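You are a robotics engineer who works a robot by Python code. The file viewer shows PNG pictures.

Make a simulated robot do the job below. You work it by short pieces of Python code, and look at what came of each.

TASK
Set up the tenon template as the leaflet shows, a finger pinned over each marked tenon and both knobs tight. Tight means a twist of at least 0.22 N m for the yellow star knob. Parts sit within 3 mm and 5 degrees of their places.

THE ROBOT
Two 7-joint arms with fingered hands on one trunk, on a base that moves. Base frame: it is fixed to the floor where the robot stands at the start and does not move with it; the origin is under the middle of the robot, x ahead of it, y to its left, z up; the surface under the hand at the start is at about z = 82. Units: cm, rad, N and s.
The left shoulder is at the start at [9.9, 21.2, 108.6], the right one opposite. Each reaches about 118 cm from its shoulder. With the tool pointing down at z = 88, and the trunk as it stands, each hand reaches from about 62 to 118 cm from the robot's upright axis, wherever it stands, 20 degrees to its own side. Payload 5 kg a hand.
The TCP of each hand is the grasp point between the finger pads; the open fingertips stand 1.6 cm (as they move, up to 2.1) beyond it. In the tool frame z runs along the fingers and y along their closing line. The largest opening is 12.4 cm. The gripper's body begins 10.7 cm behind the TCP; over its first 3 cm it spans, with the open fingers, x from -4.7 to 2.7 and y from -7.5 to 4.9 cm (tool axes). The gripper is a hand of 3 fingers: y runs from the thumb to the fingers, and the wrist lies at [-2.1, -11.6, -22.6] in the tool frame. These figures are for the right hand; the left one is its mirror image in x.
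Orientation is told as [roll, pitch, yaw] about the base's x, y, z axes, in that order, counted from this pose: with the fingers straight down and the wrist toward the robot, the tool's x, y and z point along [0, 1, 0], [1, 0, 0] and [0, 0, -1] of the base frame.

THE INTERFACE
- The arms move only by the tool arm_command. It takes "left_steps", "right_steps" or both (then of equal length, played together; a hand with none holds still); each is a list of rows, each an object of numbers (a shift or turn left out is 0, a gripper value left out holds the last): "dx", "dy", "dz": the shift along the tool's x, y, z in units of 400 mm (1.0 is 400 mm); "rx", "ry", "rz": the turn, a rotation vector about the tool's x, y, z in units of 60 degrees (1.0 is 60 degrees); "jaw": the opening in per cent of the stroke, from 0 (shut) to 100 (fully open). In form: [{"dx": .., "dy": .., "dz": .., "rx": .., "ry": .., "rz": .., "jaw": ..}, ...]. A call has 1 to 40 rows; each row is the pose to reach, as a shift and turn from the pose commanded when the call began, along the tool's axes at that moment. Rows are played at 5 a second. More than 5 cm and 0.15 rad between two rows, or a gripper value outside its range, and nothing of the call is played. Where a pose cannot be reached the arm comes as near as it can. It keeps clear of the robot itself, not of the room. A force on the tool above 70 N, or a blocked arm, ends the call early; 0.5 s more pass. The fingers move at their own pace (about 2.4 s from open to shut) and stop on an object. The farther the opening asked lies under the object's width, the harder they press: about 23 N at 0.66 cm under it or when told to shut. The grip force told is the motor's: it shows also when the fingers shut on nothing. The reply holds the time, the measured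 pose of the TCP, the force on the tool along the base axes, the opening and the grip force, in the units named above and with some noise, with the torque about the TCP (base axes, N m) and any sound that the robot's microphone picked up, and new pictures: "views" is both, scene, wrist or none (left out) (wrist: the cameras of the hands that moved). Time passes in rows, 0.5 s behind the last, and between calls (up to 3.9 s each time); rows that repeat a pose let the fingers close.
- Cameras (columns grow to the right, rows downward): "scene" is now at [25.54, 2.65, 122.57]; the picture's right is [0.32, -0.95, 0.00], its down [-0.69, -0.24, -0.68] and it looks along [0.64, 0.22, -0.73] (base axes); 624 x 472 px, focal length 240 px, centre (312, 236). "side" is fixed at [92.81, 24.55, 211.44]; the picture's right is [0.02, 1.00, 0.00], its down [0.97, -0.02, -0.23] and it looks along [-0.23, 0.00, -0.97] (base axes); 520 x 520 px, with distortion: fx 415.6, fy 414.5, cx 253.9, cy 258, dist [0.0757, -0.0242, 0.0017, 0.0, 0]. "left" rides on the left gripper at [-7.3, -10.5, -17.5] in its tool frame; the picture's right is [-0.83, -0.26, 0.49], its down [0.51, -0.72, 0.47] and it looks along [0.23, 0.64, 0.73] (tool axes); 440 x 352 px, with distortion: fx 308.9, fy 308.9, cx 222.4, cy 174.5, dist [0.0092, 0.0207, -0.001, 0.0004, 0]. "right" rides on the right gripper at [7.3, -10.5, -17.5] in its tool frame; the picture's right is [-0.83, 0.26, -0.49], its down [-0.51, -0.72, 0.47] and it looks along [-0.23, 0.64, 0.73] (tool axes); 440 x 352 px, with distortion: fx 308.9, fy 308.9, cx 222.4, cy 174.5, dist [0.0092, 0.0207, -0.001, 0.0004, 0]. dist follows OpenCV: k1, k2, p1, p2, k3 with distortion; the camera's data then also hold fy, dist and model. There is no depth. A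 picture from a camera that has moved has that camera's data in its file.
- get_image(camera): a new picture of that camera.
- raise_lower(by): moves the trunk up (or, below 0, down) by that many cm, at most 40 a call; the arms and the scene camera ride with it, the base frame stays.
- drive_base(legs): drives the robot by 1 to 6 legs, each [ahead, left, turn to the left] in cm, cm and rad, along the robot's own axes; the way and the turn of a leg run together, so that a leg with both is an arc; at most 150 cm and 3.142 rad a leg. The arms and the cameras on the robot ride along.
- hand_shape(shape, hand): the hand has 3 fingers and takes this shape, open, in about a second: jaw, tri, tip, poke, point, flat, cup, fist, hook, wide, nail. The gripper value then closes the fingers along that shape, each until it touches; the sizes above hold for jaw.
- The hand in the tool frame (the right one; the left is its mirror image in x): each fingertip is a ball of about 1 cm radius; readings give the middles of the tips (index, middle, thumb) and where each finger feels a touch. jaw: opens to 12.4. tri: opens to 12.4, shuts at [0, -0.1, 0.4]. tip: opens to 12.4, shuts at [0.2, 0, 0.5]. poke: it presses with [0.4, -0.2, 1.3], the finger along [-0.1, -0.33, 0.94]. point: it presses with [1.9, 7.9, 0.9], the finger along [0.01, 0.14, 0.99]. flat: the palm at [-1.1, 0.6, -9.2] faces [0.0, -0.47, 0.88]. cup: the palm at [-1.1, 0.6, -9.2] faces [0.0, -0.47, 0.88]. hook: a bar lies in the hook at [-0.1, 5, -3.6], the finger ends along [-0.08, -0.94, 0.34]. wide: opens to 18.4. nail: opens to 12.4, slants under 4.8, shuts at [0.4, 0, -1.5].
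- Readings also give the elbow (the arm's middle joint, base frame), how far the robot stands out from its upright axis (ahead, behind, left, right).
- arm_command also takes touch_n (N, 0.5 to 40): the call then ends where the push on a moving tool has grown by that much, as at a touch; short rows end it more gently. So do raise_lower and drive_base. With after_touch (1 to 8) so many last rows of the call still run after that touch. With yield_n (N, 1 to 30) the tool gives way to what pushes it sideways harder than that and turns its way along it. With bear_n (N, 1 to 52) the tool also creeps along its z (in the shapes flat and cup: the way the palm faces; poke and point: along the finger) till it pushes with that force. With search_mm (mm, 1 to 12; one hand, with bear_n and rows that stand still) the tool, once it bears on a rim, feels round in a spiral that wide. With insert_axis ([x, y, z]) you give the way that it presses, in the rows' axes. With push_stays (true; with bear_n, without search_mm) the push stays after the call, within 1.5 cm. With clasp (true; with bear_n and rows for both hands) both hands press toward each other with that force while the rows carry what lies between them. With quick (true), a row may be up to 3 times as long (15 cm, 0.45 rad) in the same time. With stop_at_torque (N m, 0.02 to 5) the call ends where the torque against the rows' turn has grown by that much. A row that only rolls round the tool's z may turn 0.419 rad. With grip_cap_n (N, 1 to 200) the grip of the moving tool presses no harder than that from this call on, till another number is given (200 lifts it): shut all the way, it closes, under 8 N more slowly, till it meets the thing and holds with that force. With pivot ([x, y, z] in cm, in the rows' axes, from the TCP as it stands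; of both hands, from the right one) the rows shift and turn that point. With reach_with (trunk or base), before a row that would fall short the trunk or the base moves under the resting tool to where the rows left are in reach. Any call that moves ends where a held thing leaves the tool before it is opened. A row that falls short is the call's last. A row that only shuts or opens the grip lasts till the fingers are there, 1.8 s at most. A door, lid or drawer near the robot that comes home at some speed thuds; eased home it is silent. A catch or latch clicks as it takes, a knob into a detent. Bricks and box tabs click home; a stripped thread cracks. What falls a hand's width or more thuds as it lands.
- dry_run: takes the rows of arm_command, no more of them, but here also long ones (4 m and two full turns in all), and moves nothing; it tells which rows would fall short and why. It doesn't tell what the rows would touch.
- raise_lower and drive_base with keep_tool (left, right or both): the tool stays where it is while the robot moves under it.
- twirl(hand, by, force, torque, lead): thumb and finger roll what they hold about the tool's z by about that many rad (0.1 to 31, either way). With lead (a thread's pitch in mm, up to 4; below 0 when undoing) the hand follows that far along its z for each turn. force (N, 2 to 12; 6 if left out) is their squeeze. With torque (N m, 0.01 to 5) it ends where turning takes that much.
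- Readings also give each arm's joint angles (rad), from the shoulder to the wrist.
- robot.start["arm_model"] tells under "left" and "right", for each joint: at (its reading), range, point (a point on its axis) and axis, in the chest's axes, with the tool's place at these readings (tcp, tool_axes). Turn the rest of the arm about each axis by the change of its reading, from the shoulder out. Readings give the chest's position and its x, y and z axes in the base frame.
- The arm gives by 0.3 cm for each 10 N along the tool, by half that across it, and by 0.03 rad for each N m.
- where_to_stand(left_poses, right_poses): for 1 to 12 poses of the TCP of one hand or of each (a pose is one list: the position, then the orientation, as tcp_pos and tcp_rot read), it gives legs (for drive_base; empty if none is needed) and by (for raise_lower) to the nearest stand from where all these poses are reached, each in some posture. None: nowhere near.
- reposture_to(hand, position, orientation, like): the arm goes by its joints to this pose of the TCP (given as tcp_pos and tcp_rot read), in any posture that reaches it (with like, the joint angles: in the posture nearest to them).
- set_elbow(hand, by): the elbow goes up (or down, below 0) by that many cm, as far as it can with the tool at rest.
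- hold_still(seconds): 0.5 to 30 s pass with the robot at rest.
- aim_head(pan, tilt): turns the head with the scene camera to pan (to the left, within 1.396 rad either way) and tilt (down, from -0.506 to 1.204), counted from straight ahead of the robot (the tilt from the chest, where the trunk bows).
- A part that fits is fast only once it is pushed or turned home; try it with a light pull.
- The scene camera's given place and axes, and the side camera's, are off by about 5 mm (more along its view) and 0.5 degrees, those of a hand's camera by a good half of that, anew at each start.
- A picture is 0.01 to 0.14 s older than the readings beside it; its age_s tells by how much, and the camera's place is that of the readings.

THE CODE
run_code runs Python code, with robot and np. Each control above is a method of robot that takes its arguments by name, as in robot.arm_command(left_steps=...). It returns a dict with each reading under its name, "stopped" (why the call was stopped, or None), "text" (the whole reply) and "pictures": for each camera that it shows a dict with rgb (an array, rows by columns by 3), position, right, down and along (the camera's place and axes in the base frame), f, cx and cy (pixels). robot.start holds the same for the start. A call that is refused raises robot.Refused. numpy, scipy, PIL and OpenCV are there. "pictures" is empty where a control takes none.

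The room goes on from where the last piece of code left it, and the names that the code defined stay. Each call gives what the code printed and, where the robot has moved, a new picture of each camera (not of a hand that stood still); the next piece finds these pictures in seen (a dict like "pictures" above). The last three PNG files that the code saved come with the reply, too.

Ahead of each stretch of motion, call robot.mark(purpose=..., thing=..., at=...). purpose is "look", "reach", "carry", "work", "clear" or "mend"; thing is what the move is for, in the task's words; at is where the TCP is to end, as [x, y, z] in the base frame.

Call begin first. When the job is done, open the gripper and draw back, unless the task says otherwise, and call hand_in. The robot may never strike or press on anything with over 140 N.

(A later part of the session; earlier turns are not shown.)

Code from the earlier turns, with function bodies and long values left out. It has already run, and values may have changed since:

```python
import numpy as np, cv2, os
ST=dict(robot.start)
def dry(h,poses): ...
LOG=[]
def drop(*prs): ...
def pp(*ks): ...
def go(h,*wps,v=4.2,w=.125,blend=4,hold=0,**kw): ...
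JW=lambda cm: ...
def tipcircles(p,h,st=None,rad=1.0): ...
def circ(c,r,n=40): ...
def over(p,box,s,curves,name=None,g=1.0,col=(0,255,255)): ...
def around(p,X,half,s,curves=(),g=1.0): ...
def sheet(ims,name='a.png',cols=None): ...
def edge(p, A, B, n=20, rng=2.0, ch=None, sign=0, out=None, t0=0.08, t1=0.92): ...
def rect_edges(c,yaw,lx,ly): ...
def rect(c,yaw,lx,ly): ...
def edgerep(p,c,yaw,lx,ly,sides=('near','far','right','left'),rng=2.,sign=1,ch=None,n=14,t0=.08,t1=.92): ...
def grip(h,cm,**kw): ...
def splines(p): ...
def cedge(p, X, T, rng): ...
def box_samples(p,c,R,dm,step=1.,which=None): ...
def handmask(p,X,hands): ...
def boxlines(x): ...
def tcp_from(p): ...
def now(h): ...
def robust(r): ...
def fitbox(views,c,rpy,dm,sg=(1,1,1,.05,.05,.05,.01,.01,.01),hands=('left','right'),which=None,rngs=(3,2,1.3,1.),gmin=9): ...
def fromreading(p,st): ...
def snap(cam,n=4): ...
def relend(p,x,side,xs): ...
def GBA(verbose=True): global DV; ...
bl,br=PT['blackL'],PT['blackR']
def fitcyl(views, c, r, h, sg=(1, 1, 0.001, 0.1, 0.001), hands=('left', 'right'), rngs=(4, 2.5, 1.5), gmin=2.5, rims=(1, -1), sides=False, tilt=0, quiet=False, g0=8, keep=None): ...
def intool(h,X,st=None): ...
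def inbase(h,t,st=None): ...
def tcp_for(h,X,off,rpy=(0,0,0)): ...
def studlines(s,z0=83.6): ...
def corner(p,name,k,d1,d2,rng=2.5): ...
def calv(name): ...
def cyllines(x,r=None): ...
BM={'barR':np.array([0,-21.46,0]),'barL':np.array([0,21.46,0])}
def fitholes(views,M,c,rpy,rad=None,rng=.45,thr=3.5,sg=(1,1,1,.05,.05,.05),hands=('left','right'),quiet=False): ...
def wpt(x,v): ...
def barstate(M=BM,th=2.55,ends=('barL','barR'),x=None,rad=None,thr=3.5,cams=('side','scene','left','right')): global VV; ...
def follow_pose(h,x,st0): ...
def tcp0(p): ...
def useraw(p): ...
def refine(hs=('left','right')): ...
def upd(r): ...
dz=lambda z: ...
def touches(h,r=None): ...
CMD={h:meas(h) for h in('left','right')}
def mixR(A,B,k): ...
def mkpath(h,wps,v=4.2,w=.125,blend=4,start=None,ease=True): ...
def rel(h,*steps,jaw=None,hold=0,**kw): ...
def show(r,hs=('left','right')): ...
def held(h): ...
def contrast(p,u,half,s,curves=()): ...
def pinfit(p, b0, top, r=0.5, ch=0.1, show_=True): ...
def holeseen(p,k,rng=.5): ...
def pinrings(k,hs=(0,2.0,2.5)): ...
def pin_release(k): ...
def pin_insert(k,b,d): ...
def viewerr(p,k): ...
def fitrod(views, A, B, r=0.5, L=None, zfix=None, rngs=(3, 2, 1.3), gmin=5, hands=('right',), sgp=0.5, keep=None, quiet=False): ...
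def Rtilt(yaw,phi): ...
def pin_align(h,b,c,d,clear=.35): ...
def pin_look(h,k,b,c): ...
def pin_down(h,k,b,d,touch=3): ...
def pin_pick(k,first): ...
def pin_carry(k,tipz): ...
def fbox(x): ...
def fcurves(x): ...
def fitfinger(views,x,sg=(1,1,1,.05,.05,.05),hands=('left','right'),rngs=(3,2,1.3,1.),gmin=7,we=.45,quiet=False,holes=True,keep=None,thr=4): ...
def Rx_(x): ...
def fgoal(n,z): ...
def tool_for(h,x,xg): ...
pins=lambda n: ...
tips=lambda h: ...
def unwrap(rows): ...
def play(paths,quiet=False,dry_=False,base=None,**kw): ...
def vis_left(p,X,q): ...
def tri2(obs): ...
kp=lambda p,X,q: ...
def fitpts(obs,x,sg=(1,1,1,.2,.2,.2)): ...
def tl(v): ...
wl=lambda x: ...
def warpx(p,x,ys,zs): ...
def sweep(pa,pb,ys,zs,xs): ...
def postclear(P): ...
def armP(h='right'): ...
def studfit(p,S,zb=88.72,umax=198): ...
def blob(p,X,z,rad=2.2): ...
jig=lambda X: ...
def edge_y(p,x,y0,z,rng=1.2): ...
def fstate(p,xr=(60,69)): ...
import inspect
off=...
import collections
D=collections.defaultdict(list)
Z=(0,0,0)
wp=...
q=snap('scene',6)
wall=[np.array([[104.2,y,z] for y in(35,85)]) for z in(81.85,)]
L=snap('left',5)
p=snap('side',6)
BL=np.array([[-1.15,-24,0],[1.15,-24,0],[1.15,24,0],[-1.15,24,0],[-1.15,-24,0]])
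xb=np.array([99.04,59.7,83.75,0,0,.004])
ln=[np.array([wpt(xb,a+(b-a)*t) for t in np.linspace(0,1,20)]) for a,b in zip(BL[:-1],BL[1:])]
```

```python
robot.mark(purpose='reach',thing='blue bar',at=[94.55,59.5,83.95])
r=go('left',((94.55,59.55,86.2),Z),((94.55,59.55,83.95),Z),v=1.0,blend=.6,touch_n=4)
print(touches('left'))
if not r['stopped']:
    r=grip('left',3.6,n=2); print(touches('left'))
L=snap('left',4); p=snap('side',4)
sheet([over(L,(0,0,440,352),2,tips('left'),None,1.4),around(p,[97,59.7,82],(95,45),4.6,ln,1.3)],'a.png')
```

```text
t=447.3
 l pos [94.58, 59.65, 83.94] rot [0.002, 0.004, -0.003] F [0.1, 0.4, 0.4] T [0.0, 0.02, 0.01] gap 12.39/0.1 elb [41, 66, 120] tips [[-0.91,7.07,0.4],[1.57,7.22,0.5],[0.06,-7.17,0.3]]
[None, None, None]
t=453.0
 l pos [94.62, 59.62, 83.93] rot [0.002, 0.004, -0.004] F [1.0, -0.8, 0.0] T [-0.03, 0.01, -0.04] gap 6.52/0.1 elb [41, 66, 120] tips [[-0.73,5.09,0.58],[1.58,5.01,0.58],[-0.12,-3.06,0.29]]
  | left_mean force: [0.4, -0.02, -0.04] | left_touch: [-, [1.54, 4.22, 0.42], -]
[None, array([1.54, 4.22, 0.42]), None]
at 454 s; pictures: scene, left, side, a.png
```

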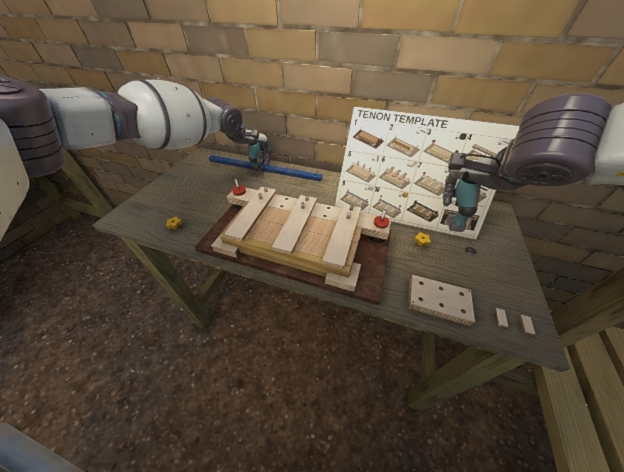

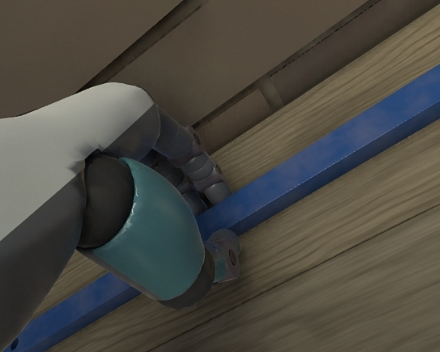

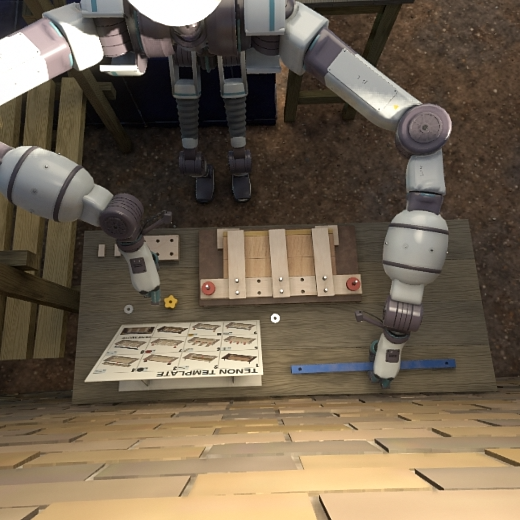

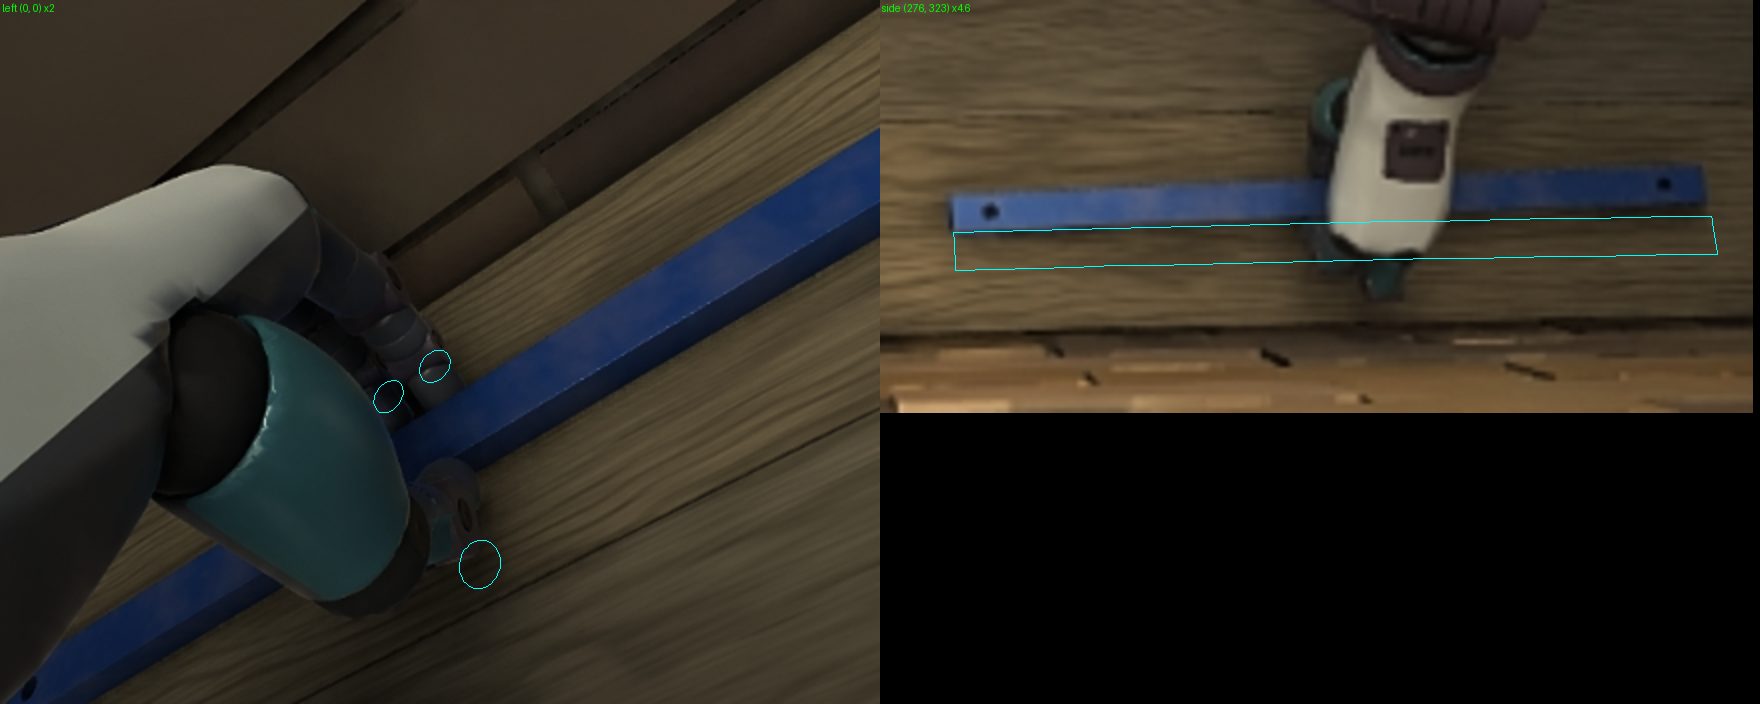

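```python
r=robot.get_image('left'); print([k for k in r]); 
if 'left_fingertips' in r: print(r['left_fingertips'],r['left_finger_gap'])
BB={'bL':np.array([0,21.5,0.]),'bR':np.array([0,-21.5,0.])}
V=[snap('side',6),snap('scene',6),snap('left',4)]
xb=fitholes(V,BB,[96.4,59.6,83.75],[0,0,.018],rad=.45,rng=.6,sg=(1,1,.05,.002,.002,.05),hands=())
def bl(x): return [np.array([wpt(x,a+(b-a)*t) for t in np.linspace(0,1,20)]) for a,b in zip(BL[:-1],BL[1:])]+[circ(wpt(x,BB[k]),.45) for k in BB]
around(V[0],[97,59.7,82],(95,30),8,bl(xb),1.3).save('b.png')
over(V[2],(0,0,440,352),3,bl(xb),'a.png',1.4)
print(intool('left',xb[:3]))
```

```text
Traceback (most recent call last):
  File "code190", line 1, in <module>
    r=robot.get_image('left'); print([k for k in r]);
TypeError: Robot.__getattr__.<locals>.call() takes 0 positional arguments but 1 was given
at 454 s; pictures: none, as the robot has not moved
```

```python
r=robot.get_image(camera='left'); print([k for k in r]); 
if 'left_fingertips' in r: print(r['left_fingertips'],r['left_finger_gap'])
BB={'bL':np.array([0,21.5,0.]),'bR':np.array([0,-21.5,0.])}
V=[snap('side',6),snap('scene',6),snap('left',4)]
xb=fitholes(V,BB,[96.4,59.6,83.75],[0,0,.018],rad=.45,rng=.6,sg=(1,1,.05,.002,.002,.05),hands=())
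def bl(x): return [np.array([wpt(x,a+(b-a)*t) for t in np.linspace(0,1,20)]) for a,b in zip(BL[:-1],BL[1:])]+[circ(wpt(x,BB[k]),.45) for k in BB]
around(V[0],[97,59.7,82],(95,30),8,bl(xb),1.3).save('b.png')
over(V[2],(0,0,440,352),3,bl(xb),'a.png',1.4)
print(intool('left',xb[:3]))
```

```text
['stopped', 'text', 'taken', 'pictures']
pose [96.33 59.61 83.76] [0.0001, -0.0, 0.0215] {'side': [0.9, 0.5], 'left': [1.2]}
[-0.    1.71  0.17]
at 454 s; pictures: b.png, a.png
```

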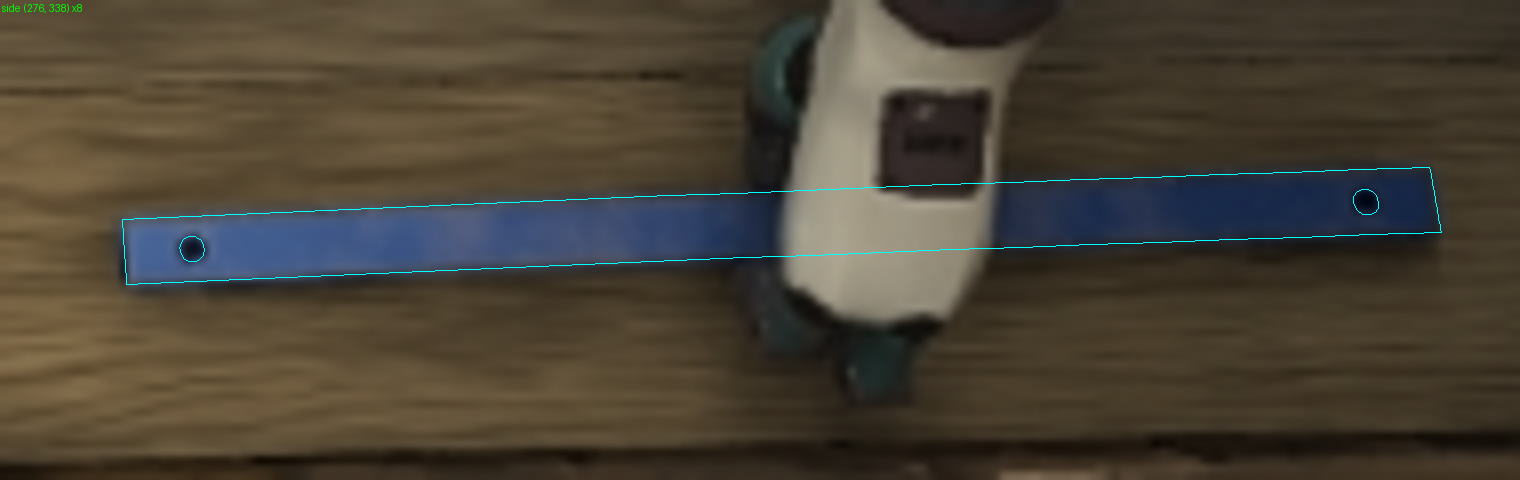

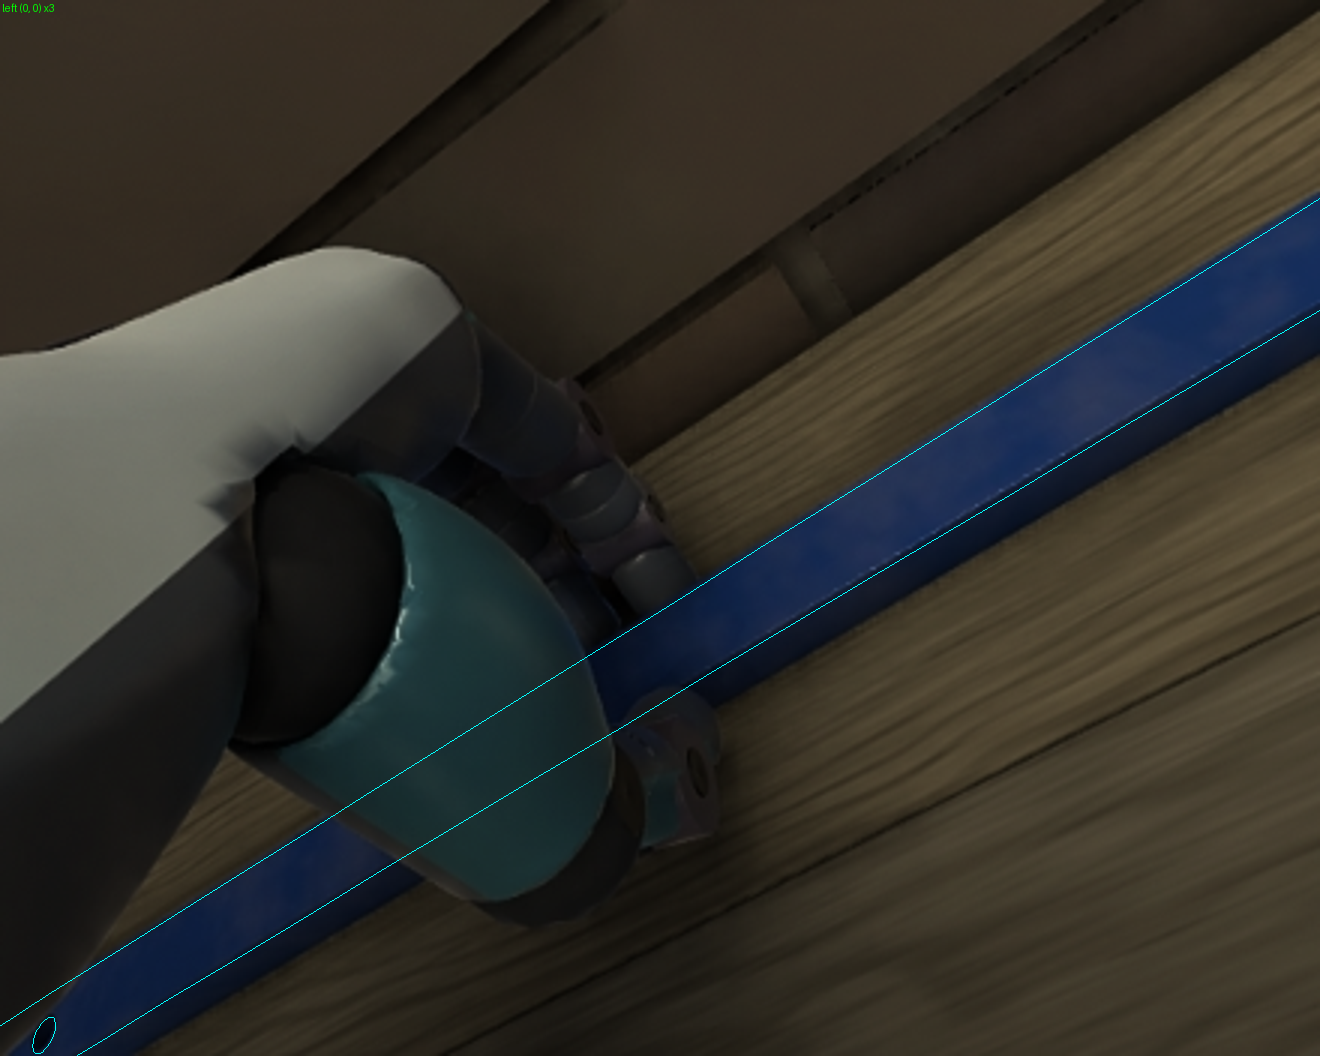

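```python
robot.mark(purpose='reach',thing='blue bar',at=[95.8,62.5,83.6])
r=rel('left',[.6,.1,0],[1.05,.9,0],[1.2,2.0,-.05],[1.2,2.8,-.12],[1.2,2.9,-.3],[1.2,2.9,-.5],[1.2,2.9,-.7],jaw=JW(4.4),touch_n=3)
print(touches('left'))
V=[snap('side',6),snap('scene',6),snap('left',4)]
xb=fitholes(V,BB,xb[:3],xb[3:],rad=.45,rng=.6,sg=(1,1,.05,.002,.002,.05),hands=())
around(V[0],[97,59.7,82],(95,30),8,bl(xb),1.3).save('b.png')
over(V[2],(0,0,440,352),3,bl(xb)+tips('left'),'a.png',1.4)
print(intool('left',xb[:3]))
```

```text
t=454.8 STOP: stopped in row 2 (left hand): the force on the tool changed by as much
 l pos [94.75, 59.64, 83.98] rot [0.003, 0.003, -0.004] F [1.2, -0.6, -1.0] T [0.02, 0.02, -0.01] gap 4.05/0.1 elb [41, 67, 119] tips [[-0.87,3.52,0.53],[1.65,3.53,0.45],[-0.12,-0.62,-0.29]]
  | left_touch: [[-0.87, 2.67, 0.51], [1.58, 2.67, 0.36], -]
[array([-0.87,  2.67,  0.51]), array([1.58, 2.67, 0.36]), None]
pose [96.29 59.73 83.75] [-0.0003, 0.0, 0.0242] {'side': [0.5, 0.3], 'scene': [0.4]}
[0.1  1.54 0.23]
at 455 s; pictures: scene, side, b.png, a.png
```

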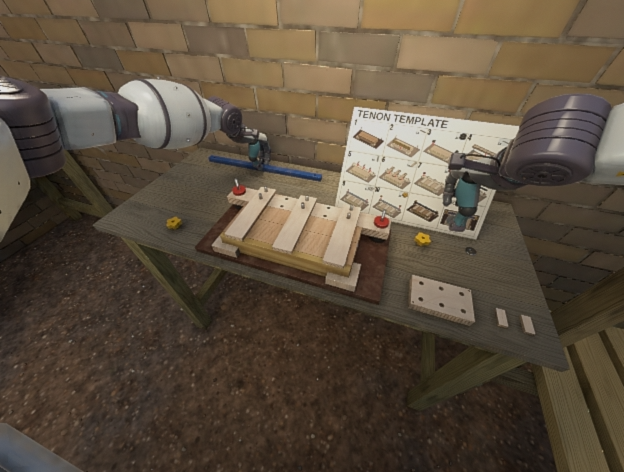

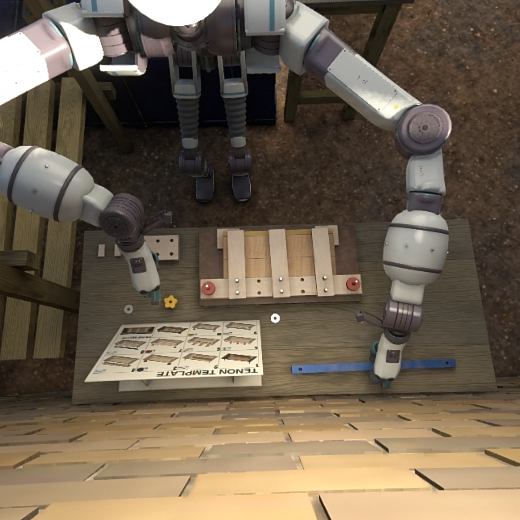

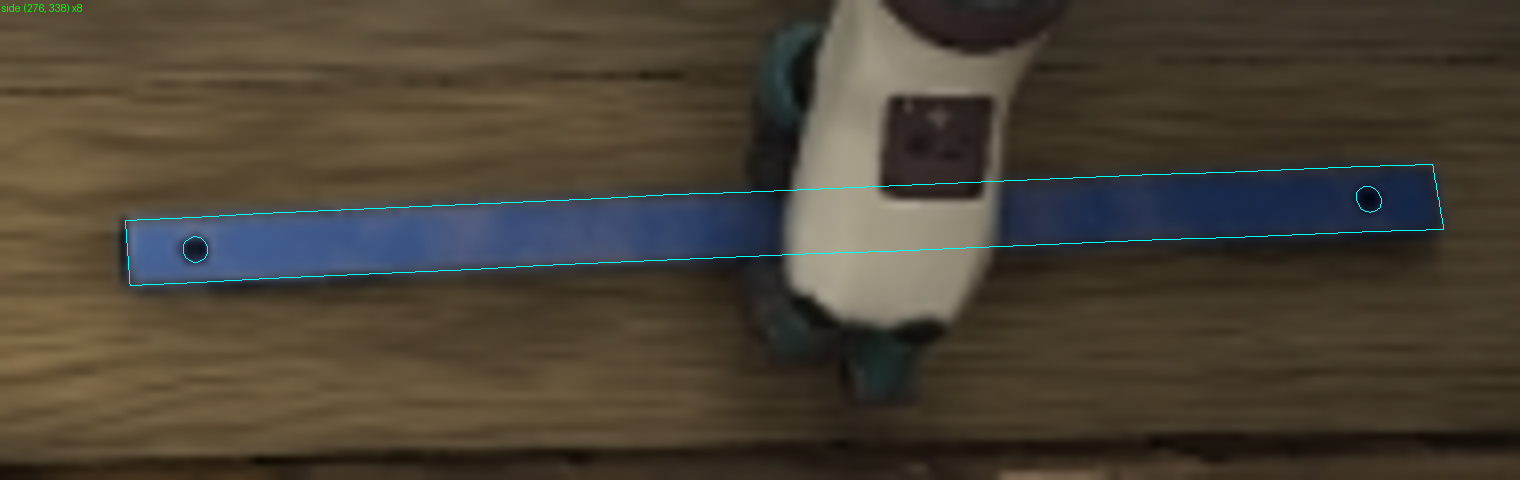

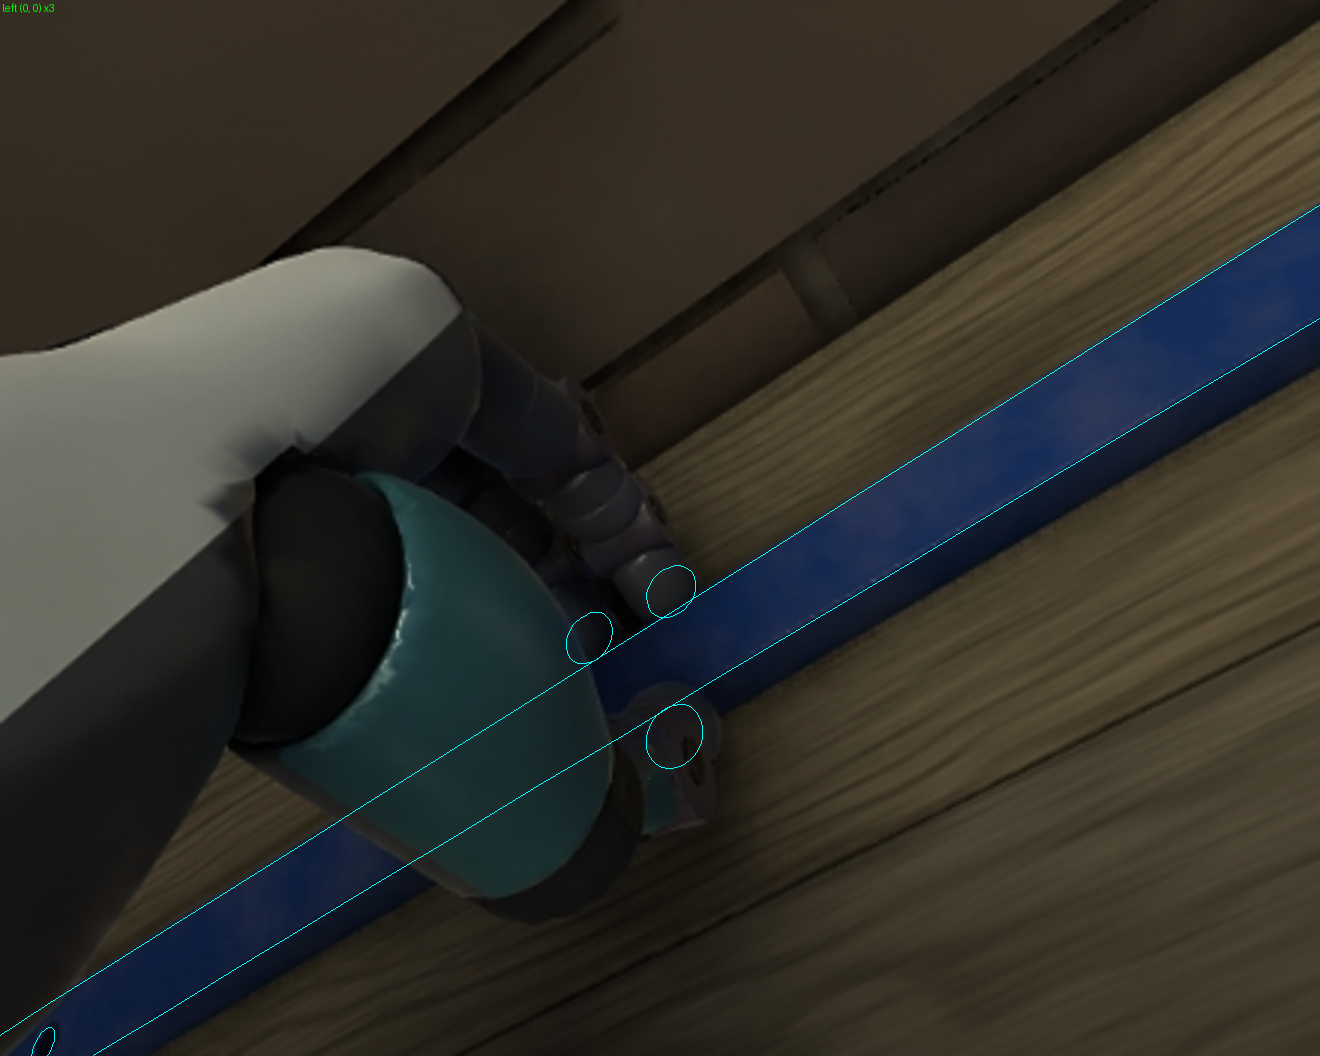

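```python
r=grip('left',5.6,n=1); print(touches('left'))
if not any(t is not None for t in touches('left')):
    c=CMD['left'][0]; d=np.array([95.6,62.6,83.9])-c
    r=rel('left',d*[.5,.15,0],d*[.9,.5,.5],d*[1,.85,1],d,d+[0,0,-.25],d+[0,0,-.45],d+[0,0,-.65],touch_n=3)
    print(touches('left'))
V=[snap('side',6),snap('scene',6),snap('left',4)]
xb=fitholes(V,BB,xb[:3],xb[3:],rad=.45,rng=.6,sg=(1,1,.05,.002,.002,.05),hands=())
over(V[2],(0,0,440,352),3,bl(xb)+tips('left'),'a.png',1.4)
print(intool('left',xb[:3]))
```

```text
t=456.0
 l pos [94.72, 59.61, 83.98] rot [0.003, 0.004, -0.004] F [0.4, 0.0, 0.1] T [0.01, 0.03, 0.0] gap 5.71/0.1 elb [41, 67, 119] tips [[-0.92,3.82,0.49],[1.6,3.79,0.41],[-0.03,-3.79,0.28]]
  | left_mean force: [0.27, 0.11, 0.04]
[None, None, None]
t=458.6 STOP: stopped in row 7 (left hand): the force on the tool changed by as much
 l pos [95.46, 62.78, 83.54] rot [0.002, 0.002, -0.004] F [0.5, 0.7, 0.4] T [0.02, 0.01, 0.02] gap 5.71/0.1 elb [41, 66, 118] tips [[-0.92,3.82,0.49],[1.6,3.79,0.41],[0.02,-3.91,0.37]]
  | left_touch: [[-1.43, 4.05, 1.61], -, -]
[array([-1.43,  4.05,  1.61]), None, None]
pose [96.31 59.73 83.72] [-0.0014, -0.0, 0.0235] {'side': [0.5, 0.4], 'left': [0.9], 'scene': [0.3]}
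[-3.06  0.86 -0.19]
at 459 s; pictures: scene, left, side, a.png
```

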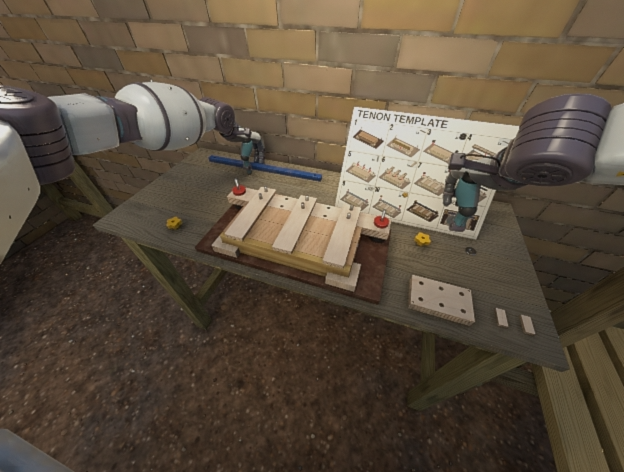

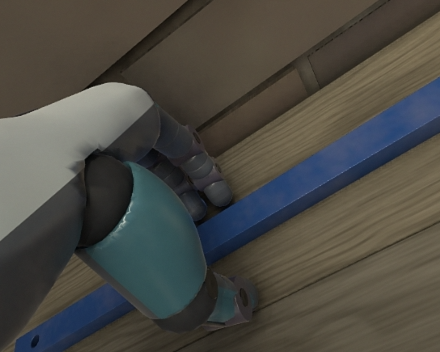

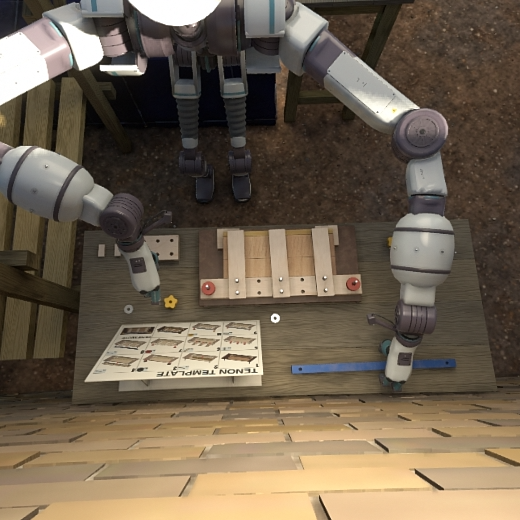

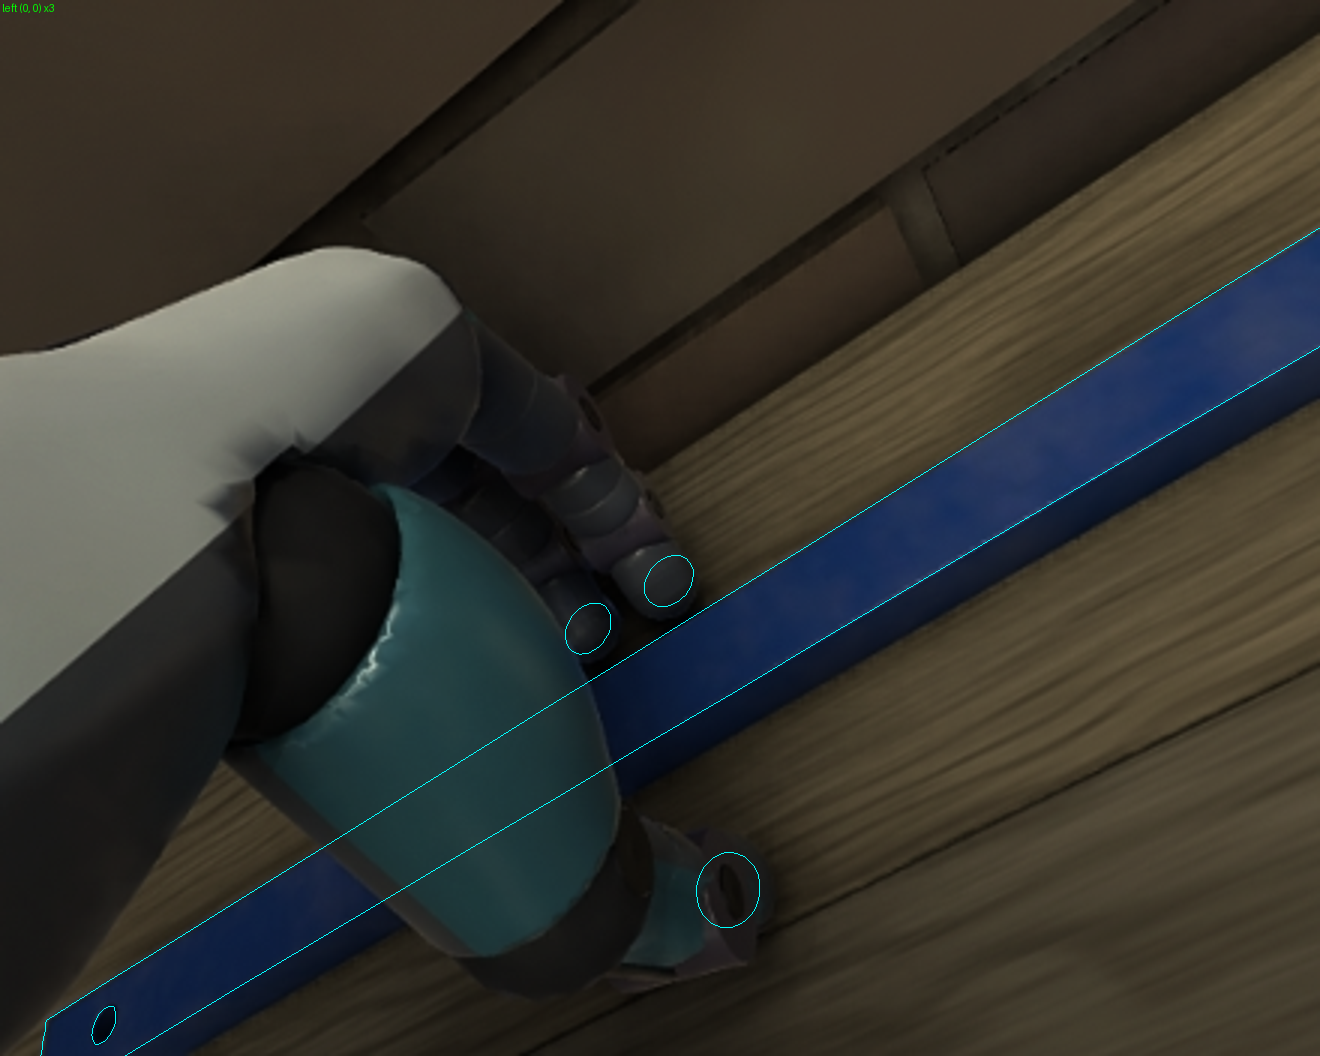

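```python
r=rel('left',[.1,0,.08,0,0,.008],[.3,0,.1,0,0,.016],[.5,0,.1,0,0,.022],jaw=0,hold=7)
print(touches('left'))
L=snap('left',4); over(L,(0,0,440,352),3,tips('left'),'a.png',1.4)
```

```text
t=461.0
 l pos [96.03, 62.72, 83.66] rot [0.001, 0.005, 0.017] F [-1.5, -0.6, -0.1] T [-0.02, -0.02, 0.0] gap 2.09/22.9 elb [42, 66, 118] tips [[-0.97,1.94,0.52],[1.65,1.99,0.36],[0.05,-1.93,0.27]]
  | left_mean force: [0.04, -0.14, 0.02] | left_touch: [[-0.96, 1.15, 0.49], [1.58, 1.16, 0.39], [0.05, -1.12, 0.3]]
[array([-0.96,  1.15,  0.49]), array([1.58, 1.16, 0.39]), array([ 0.05, -1.12,  0.3 ])]
at 461 s; pictures: scene, left, side, a.png
```

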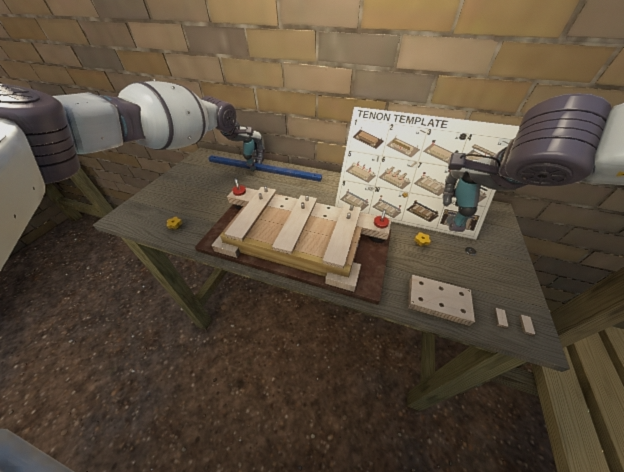

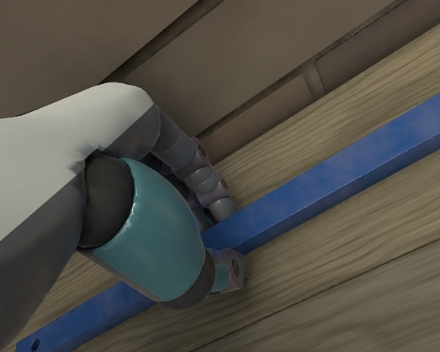

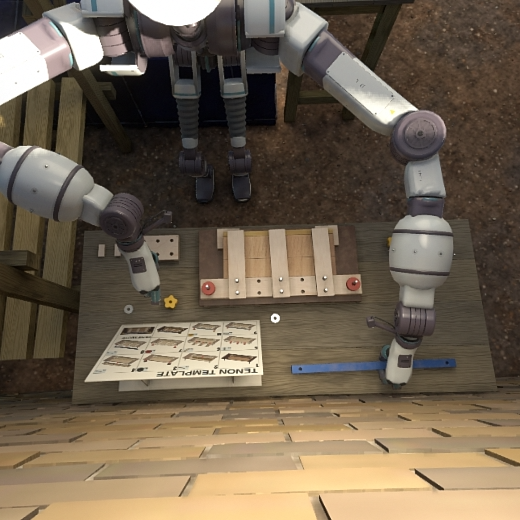

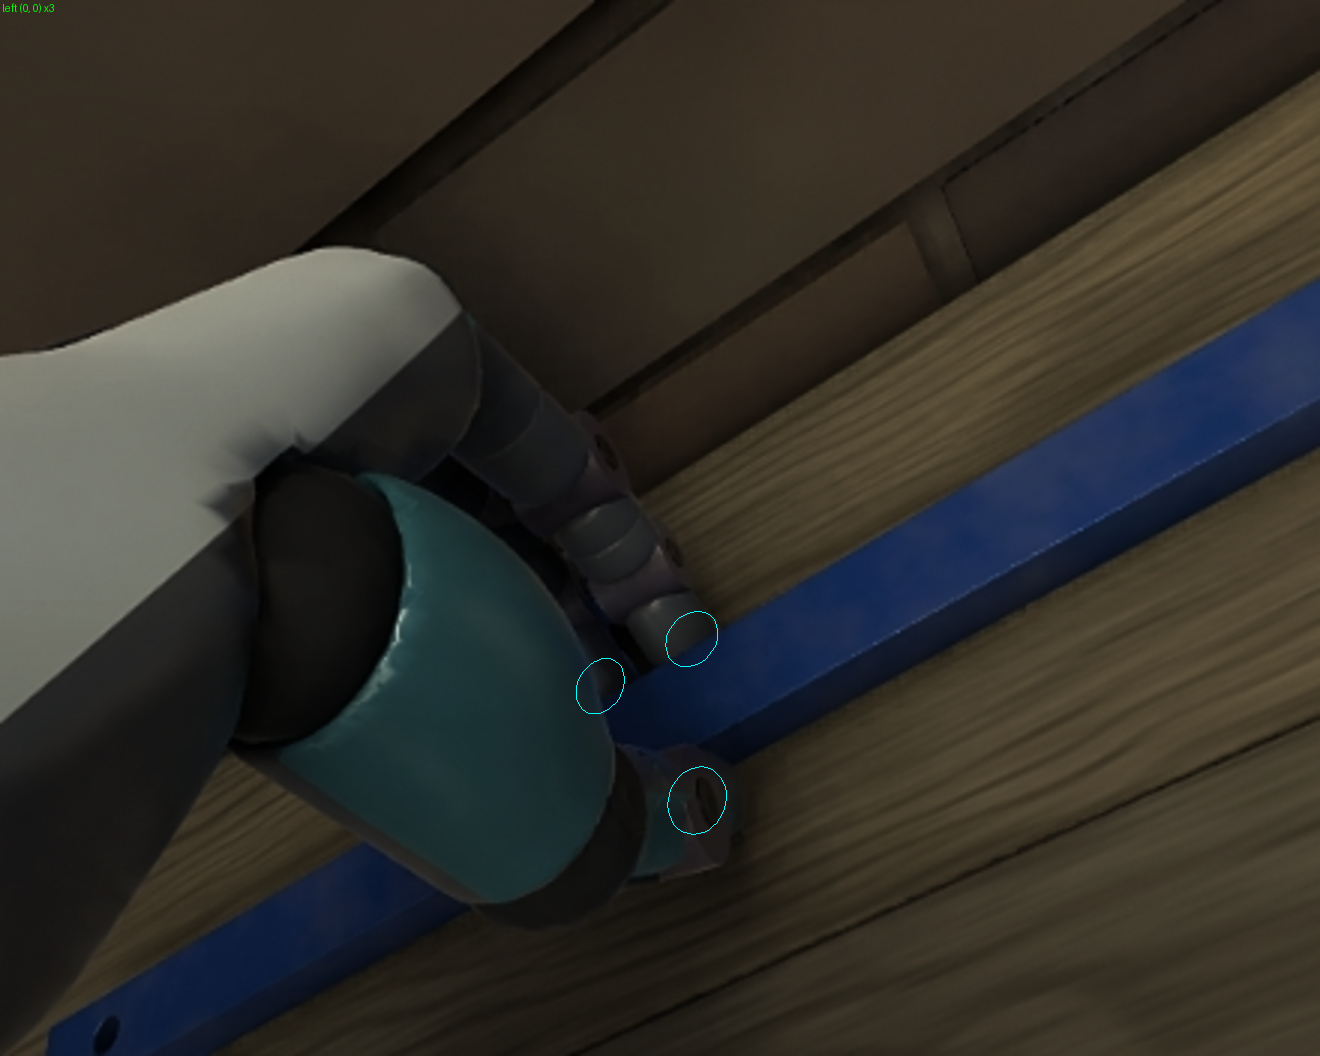

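```python
robot.mark(purpose='carry',thing='blue bar',at=[72.75,36.1,97.0])
r=rel('left',[-.1,0,.4],[-.4,0,1.2],[-1,0,2.1],[-1.8,0,2.8],[-2.2,0,3.0],hold=2)
print(touches('left'))
V=[snap('side',6),snap('scene',6),snap('left',4)]
xb1=fitholes(V,BB,inbase('left',[-3.0,0,-.1]),[0,0,.02],rad=.45,rng=.8,sg=(1,1,1,.1,.002,.05),hands=())
around(V[0],xb1[:3],(95,30),8,bl(xb1),1.3).save('b.png')
around(V[1],xb1[:3],(75,35),8,bl(xb1),1.3).save('c.png')
over(V[2],(0,0,440,352),3,bl(xb1)+tips('left'),'a.png',1.4)
print(intool('left',xb1[:3]))
```

```text
t=463.4
 l pos [93.64, 62.66, 86.76] rot [0.005, 0.003, 0.015] F [-0.1, -1.3, -4.7] T [0.08, 0.01, 0.02] gap 1.87/23.3 elb [39, 68, 120] tips [[-0.71,1.91,0.54],[1.53,1.89,0.37],[0.02,-1.78,0.27]]
  | left_mean force: [0.16, 0.03, -5.05] | left_touch: [[-0.94, 1.22, 0.54], [1.52, 1.19, 0.5], [0.01, -1.14, 0.34]]
[array([-0.94,  1.22,  0.54]), array([1.52, 1.19, 0.5 ]), array([ 0.01, -1.14,  0.34])]
pose [94.   59.52 87.19] [0.0845, -0.0, 0.0385] {'side': [0.0, 0.1]}
[-3.14  0.31 -0.45]
at 463 s; pictures: scene, left, side, b.png, c.png, a.png
```

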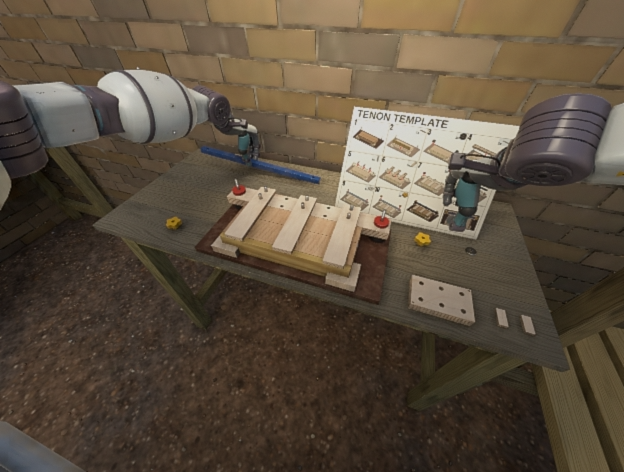

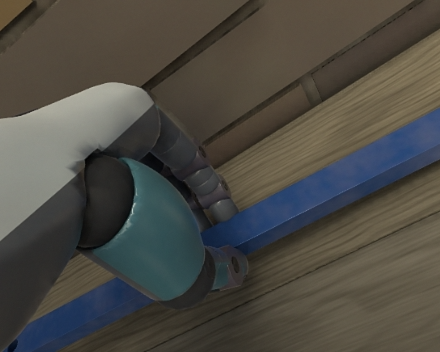

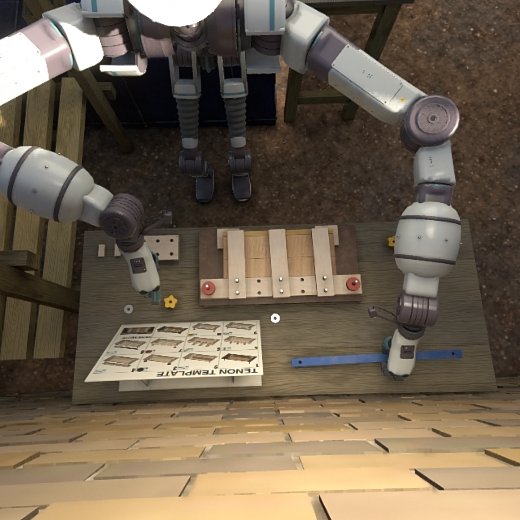

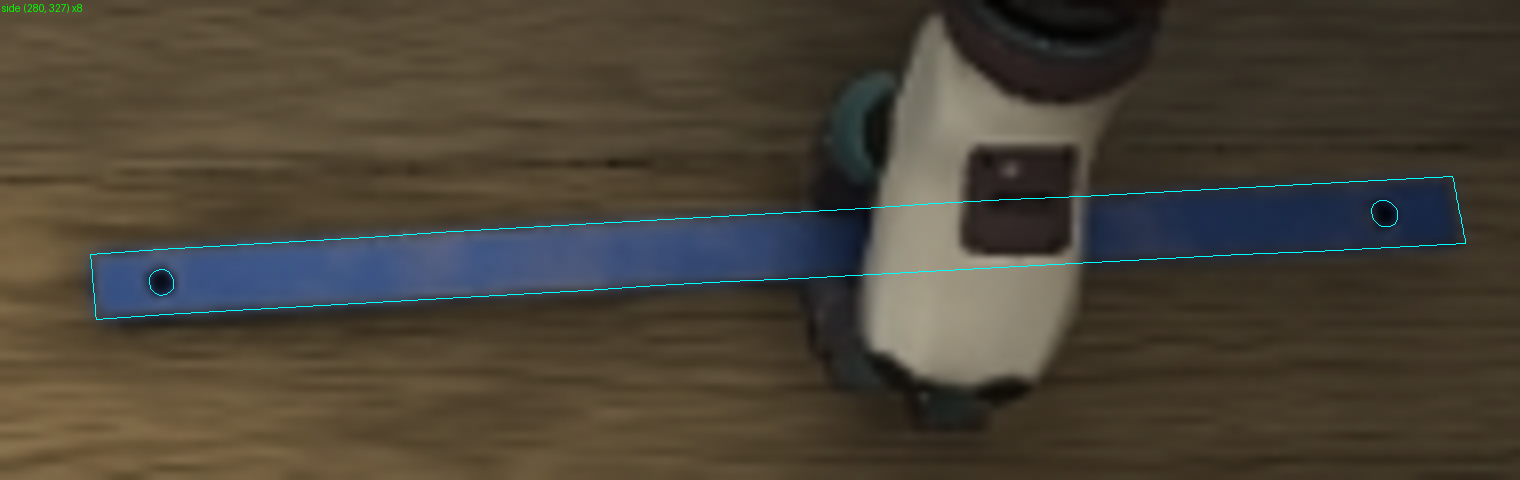

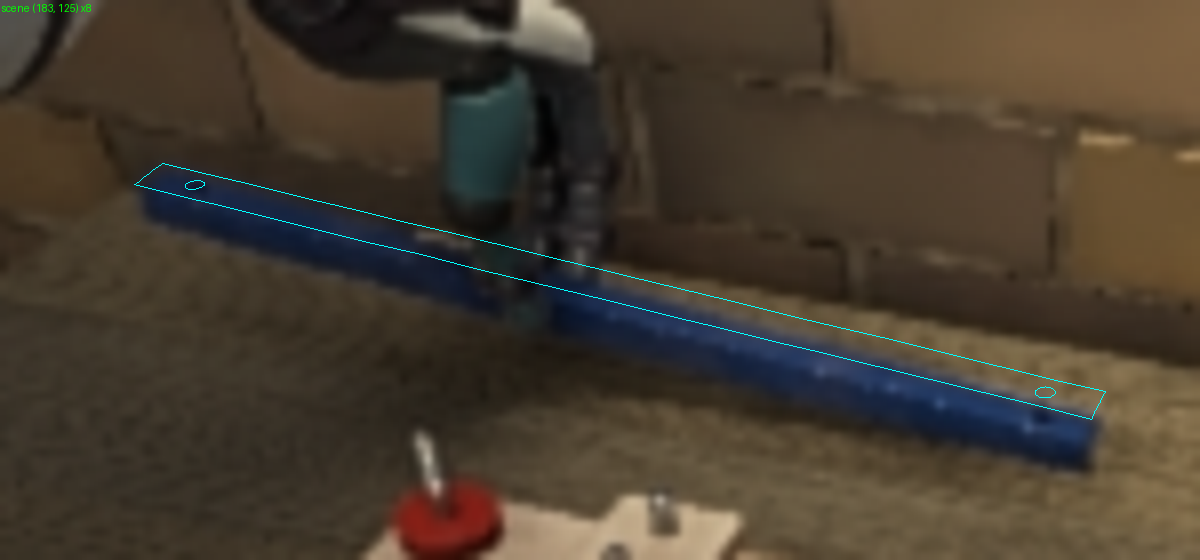

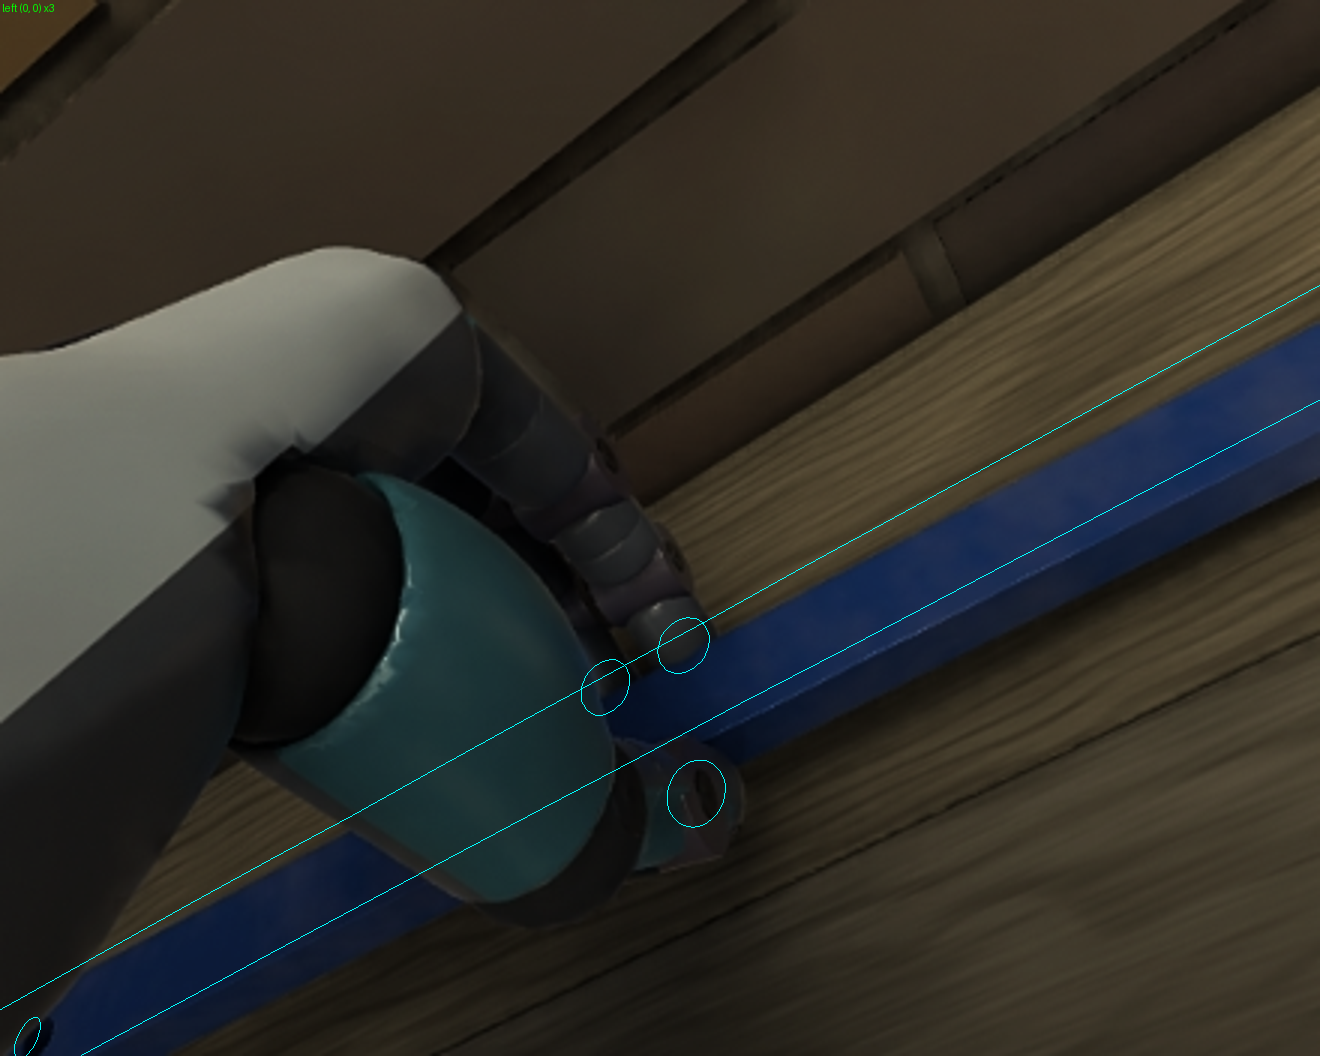

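```python
robot.mark(purpose='mend',thing='blue bar',at=[93.6,59.5,83.65])
r=rel('left',[0,0,-.8],[0,0,-1.7],[0,0,-2.5],[0,0,-2.9],[0,0,-3.1],hold=1)
print(touches('left'))
r=grip('left',4.4,n=1); print(touches('left'))
V=[snap('side',6),snap('scene',6),snap('left',4)]
xb=fitholes(V,BB,[93.7,59.6,83.74],[0,0,.025],rad=.45,rng=.8,sg=(1,1,.05,.002,.002,.05),hands=())
around(V[0],xb[:3],(95,30),8,bl(xb),1.3).save('b.png')
over(V[2],(0,0,440,352),3,bl(xb)+tips('left'),'a.png',1.4)
print(intool('left',xb[:3]))
```

```text
t=464.7
 l pos [93.8, 62.65, 83.8] rot [-0.001, 0.002, 0.017] F [0.0, 0.6, -2.6] T [-0.07, -0.04, 0.04] gap 1.87/22.8 elb [40, 67, 118] tips [[-0.71,1.91,0.54],[1.45,1.92,0.55],[-0.06,-1.9,0.31]]
  | left_touch: [[-0.85, 1.22, 0.37], [1.47, 1.25, 0.54], [0.01, -1.04, 0.29]]
[array([-0.85,  1.22,  0.37]), array([1.47, 1.25, 0.54]), array([ 0.01, -1.04,  0.29])]
t=466.2
 l pos [93.69, 62.49, 83.76] rot [0.002, 0.004, 0.015] F [-0.1, 0.3, -0.2] T [0.0, -0.02, -0.04] gap 4.38/0.0 elb [40, 68, 119] tips [[-0.92,3.19,0.6],[1.49,3.15,0.53],[0.0,-3.28,0.32]]
  | left_mean force: [0.57, 0.3, -0.15]
[None, None, None]
pose [93.98 59.6  83.73] [-0.0004, 0.0, 0.0291] {'side': [0.4, 0.4]}
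[-2.9   0.25  0.02]
at 466 s; pictures: scene, left, side, b.png, a.png
```

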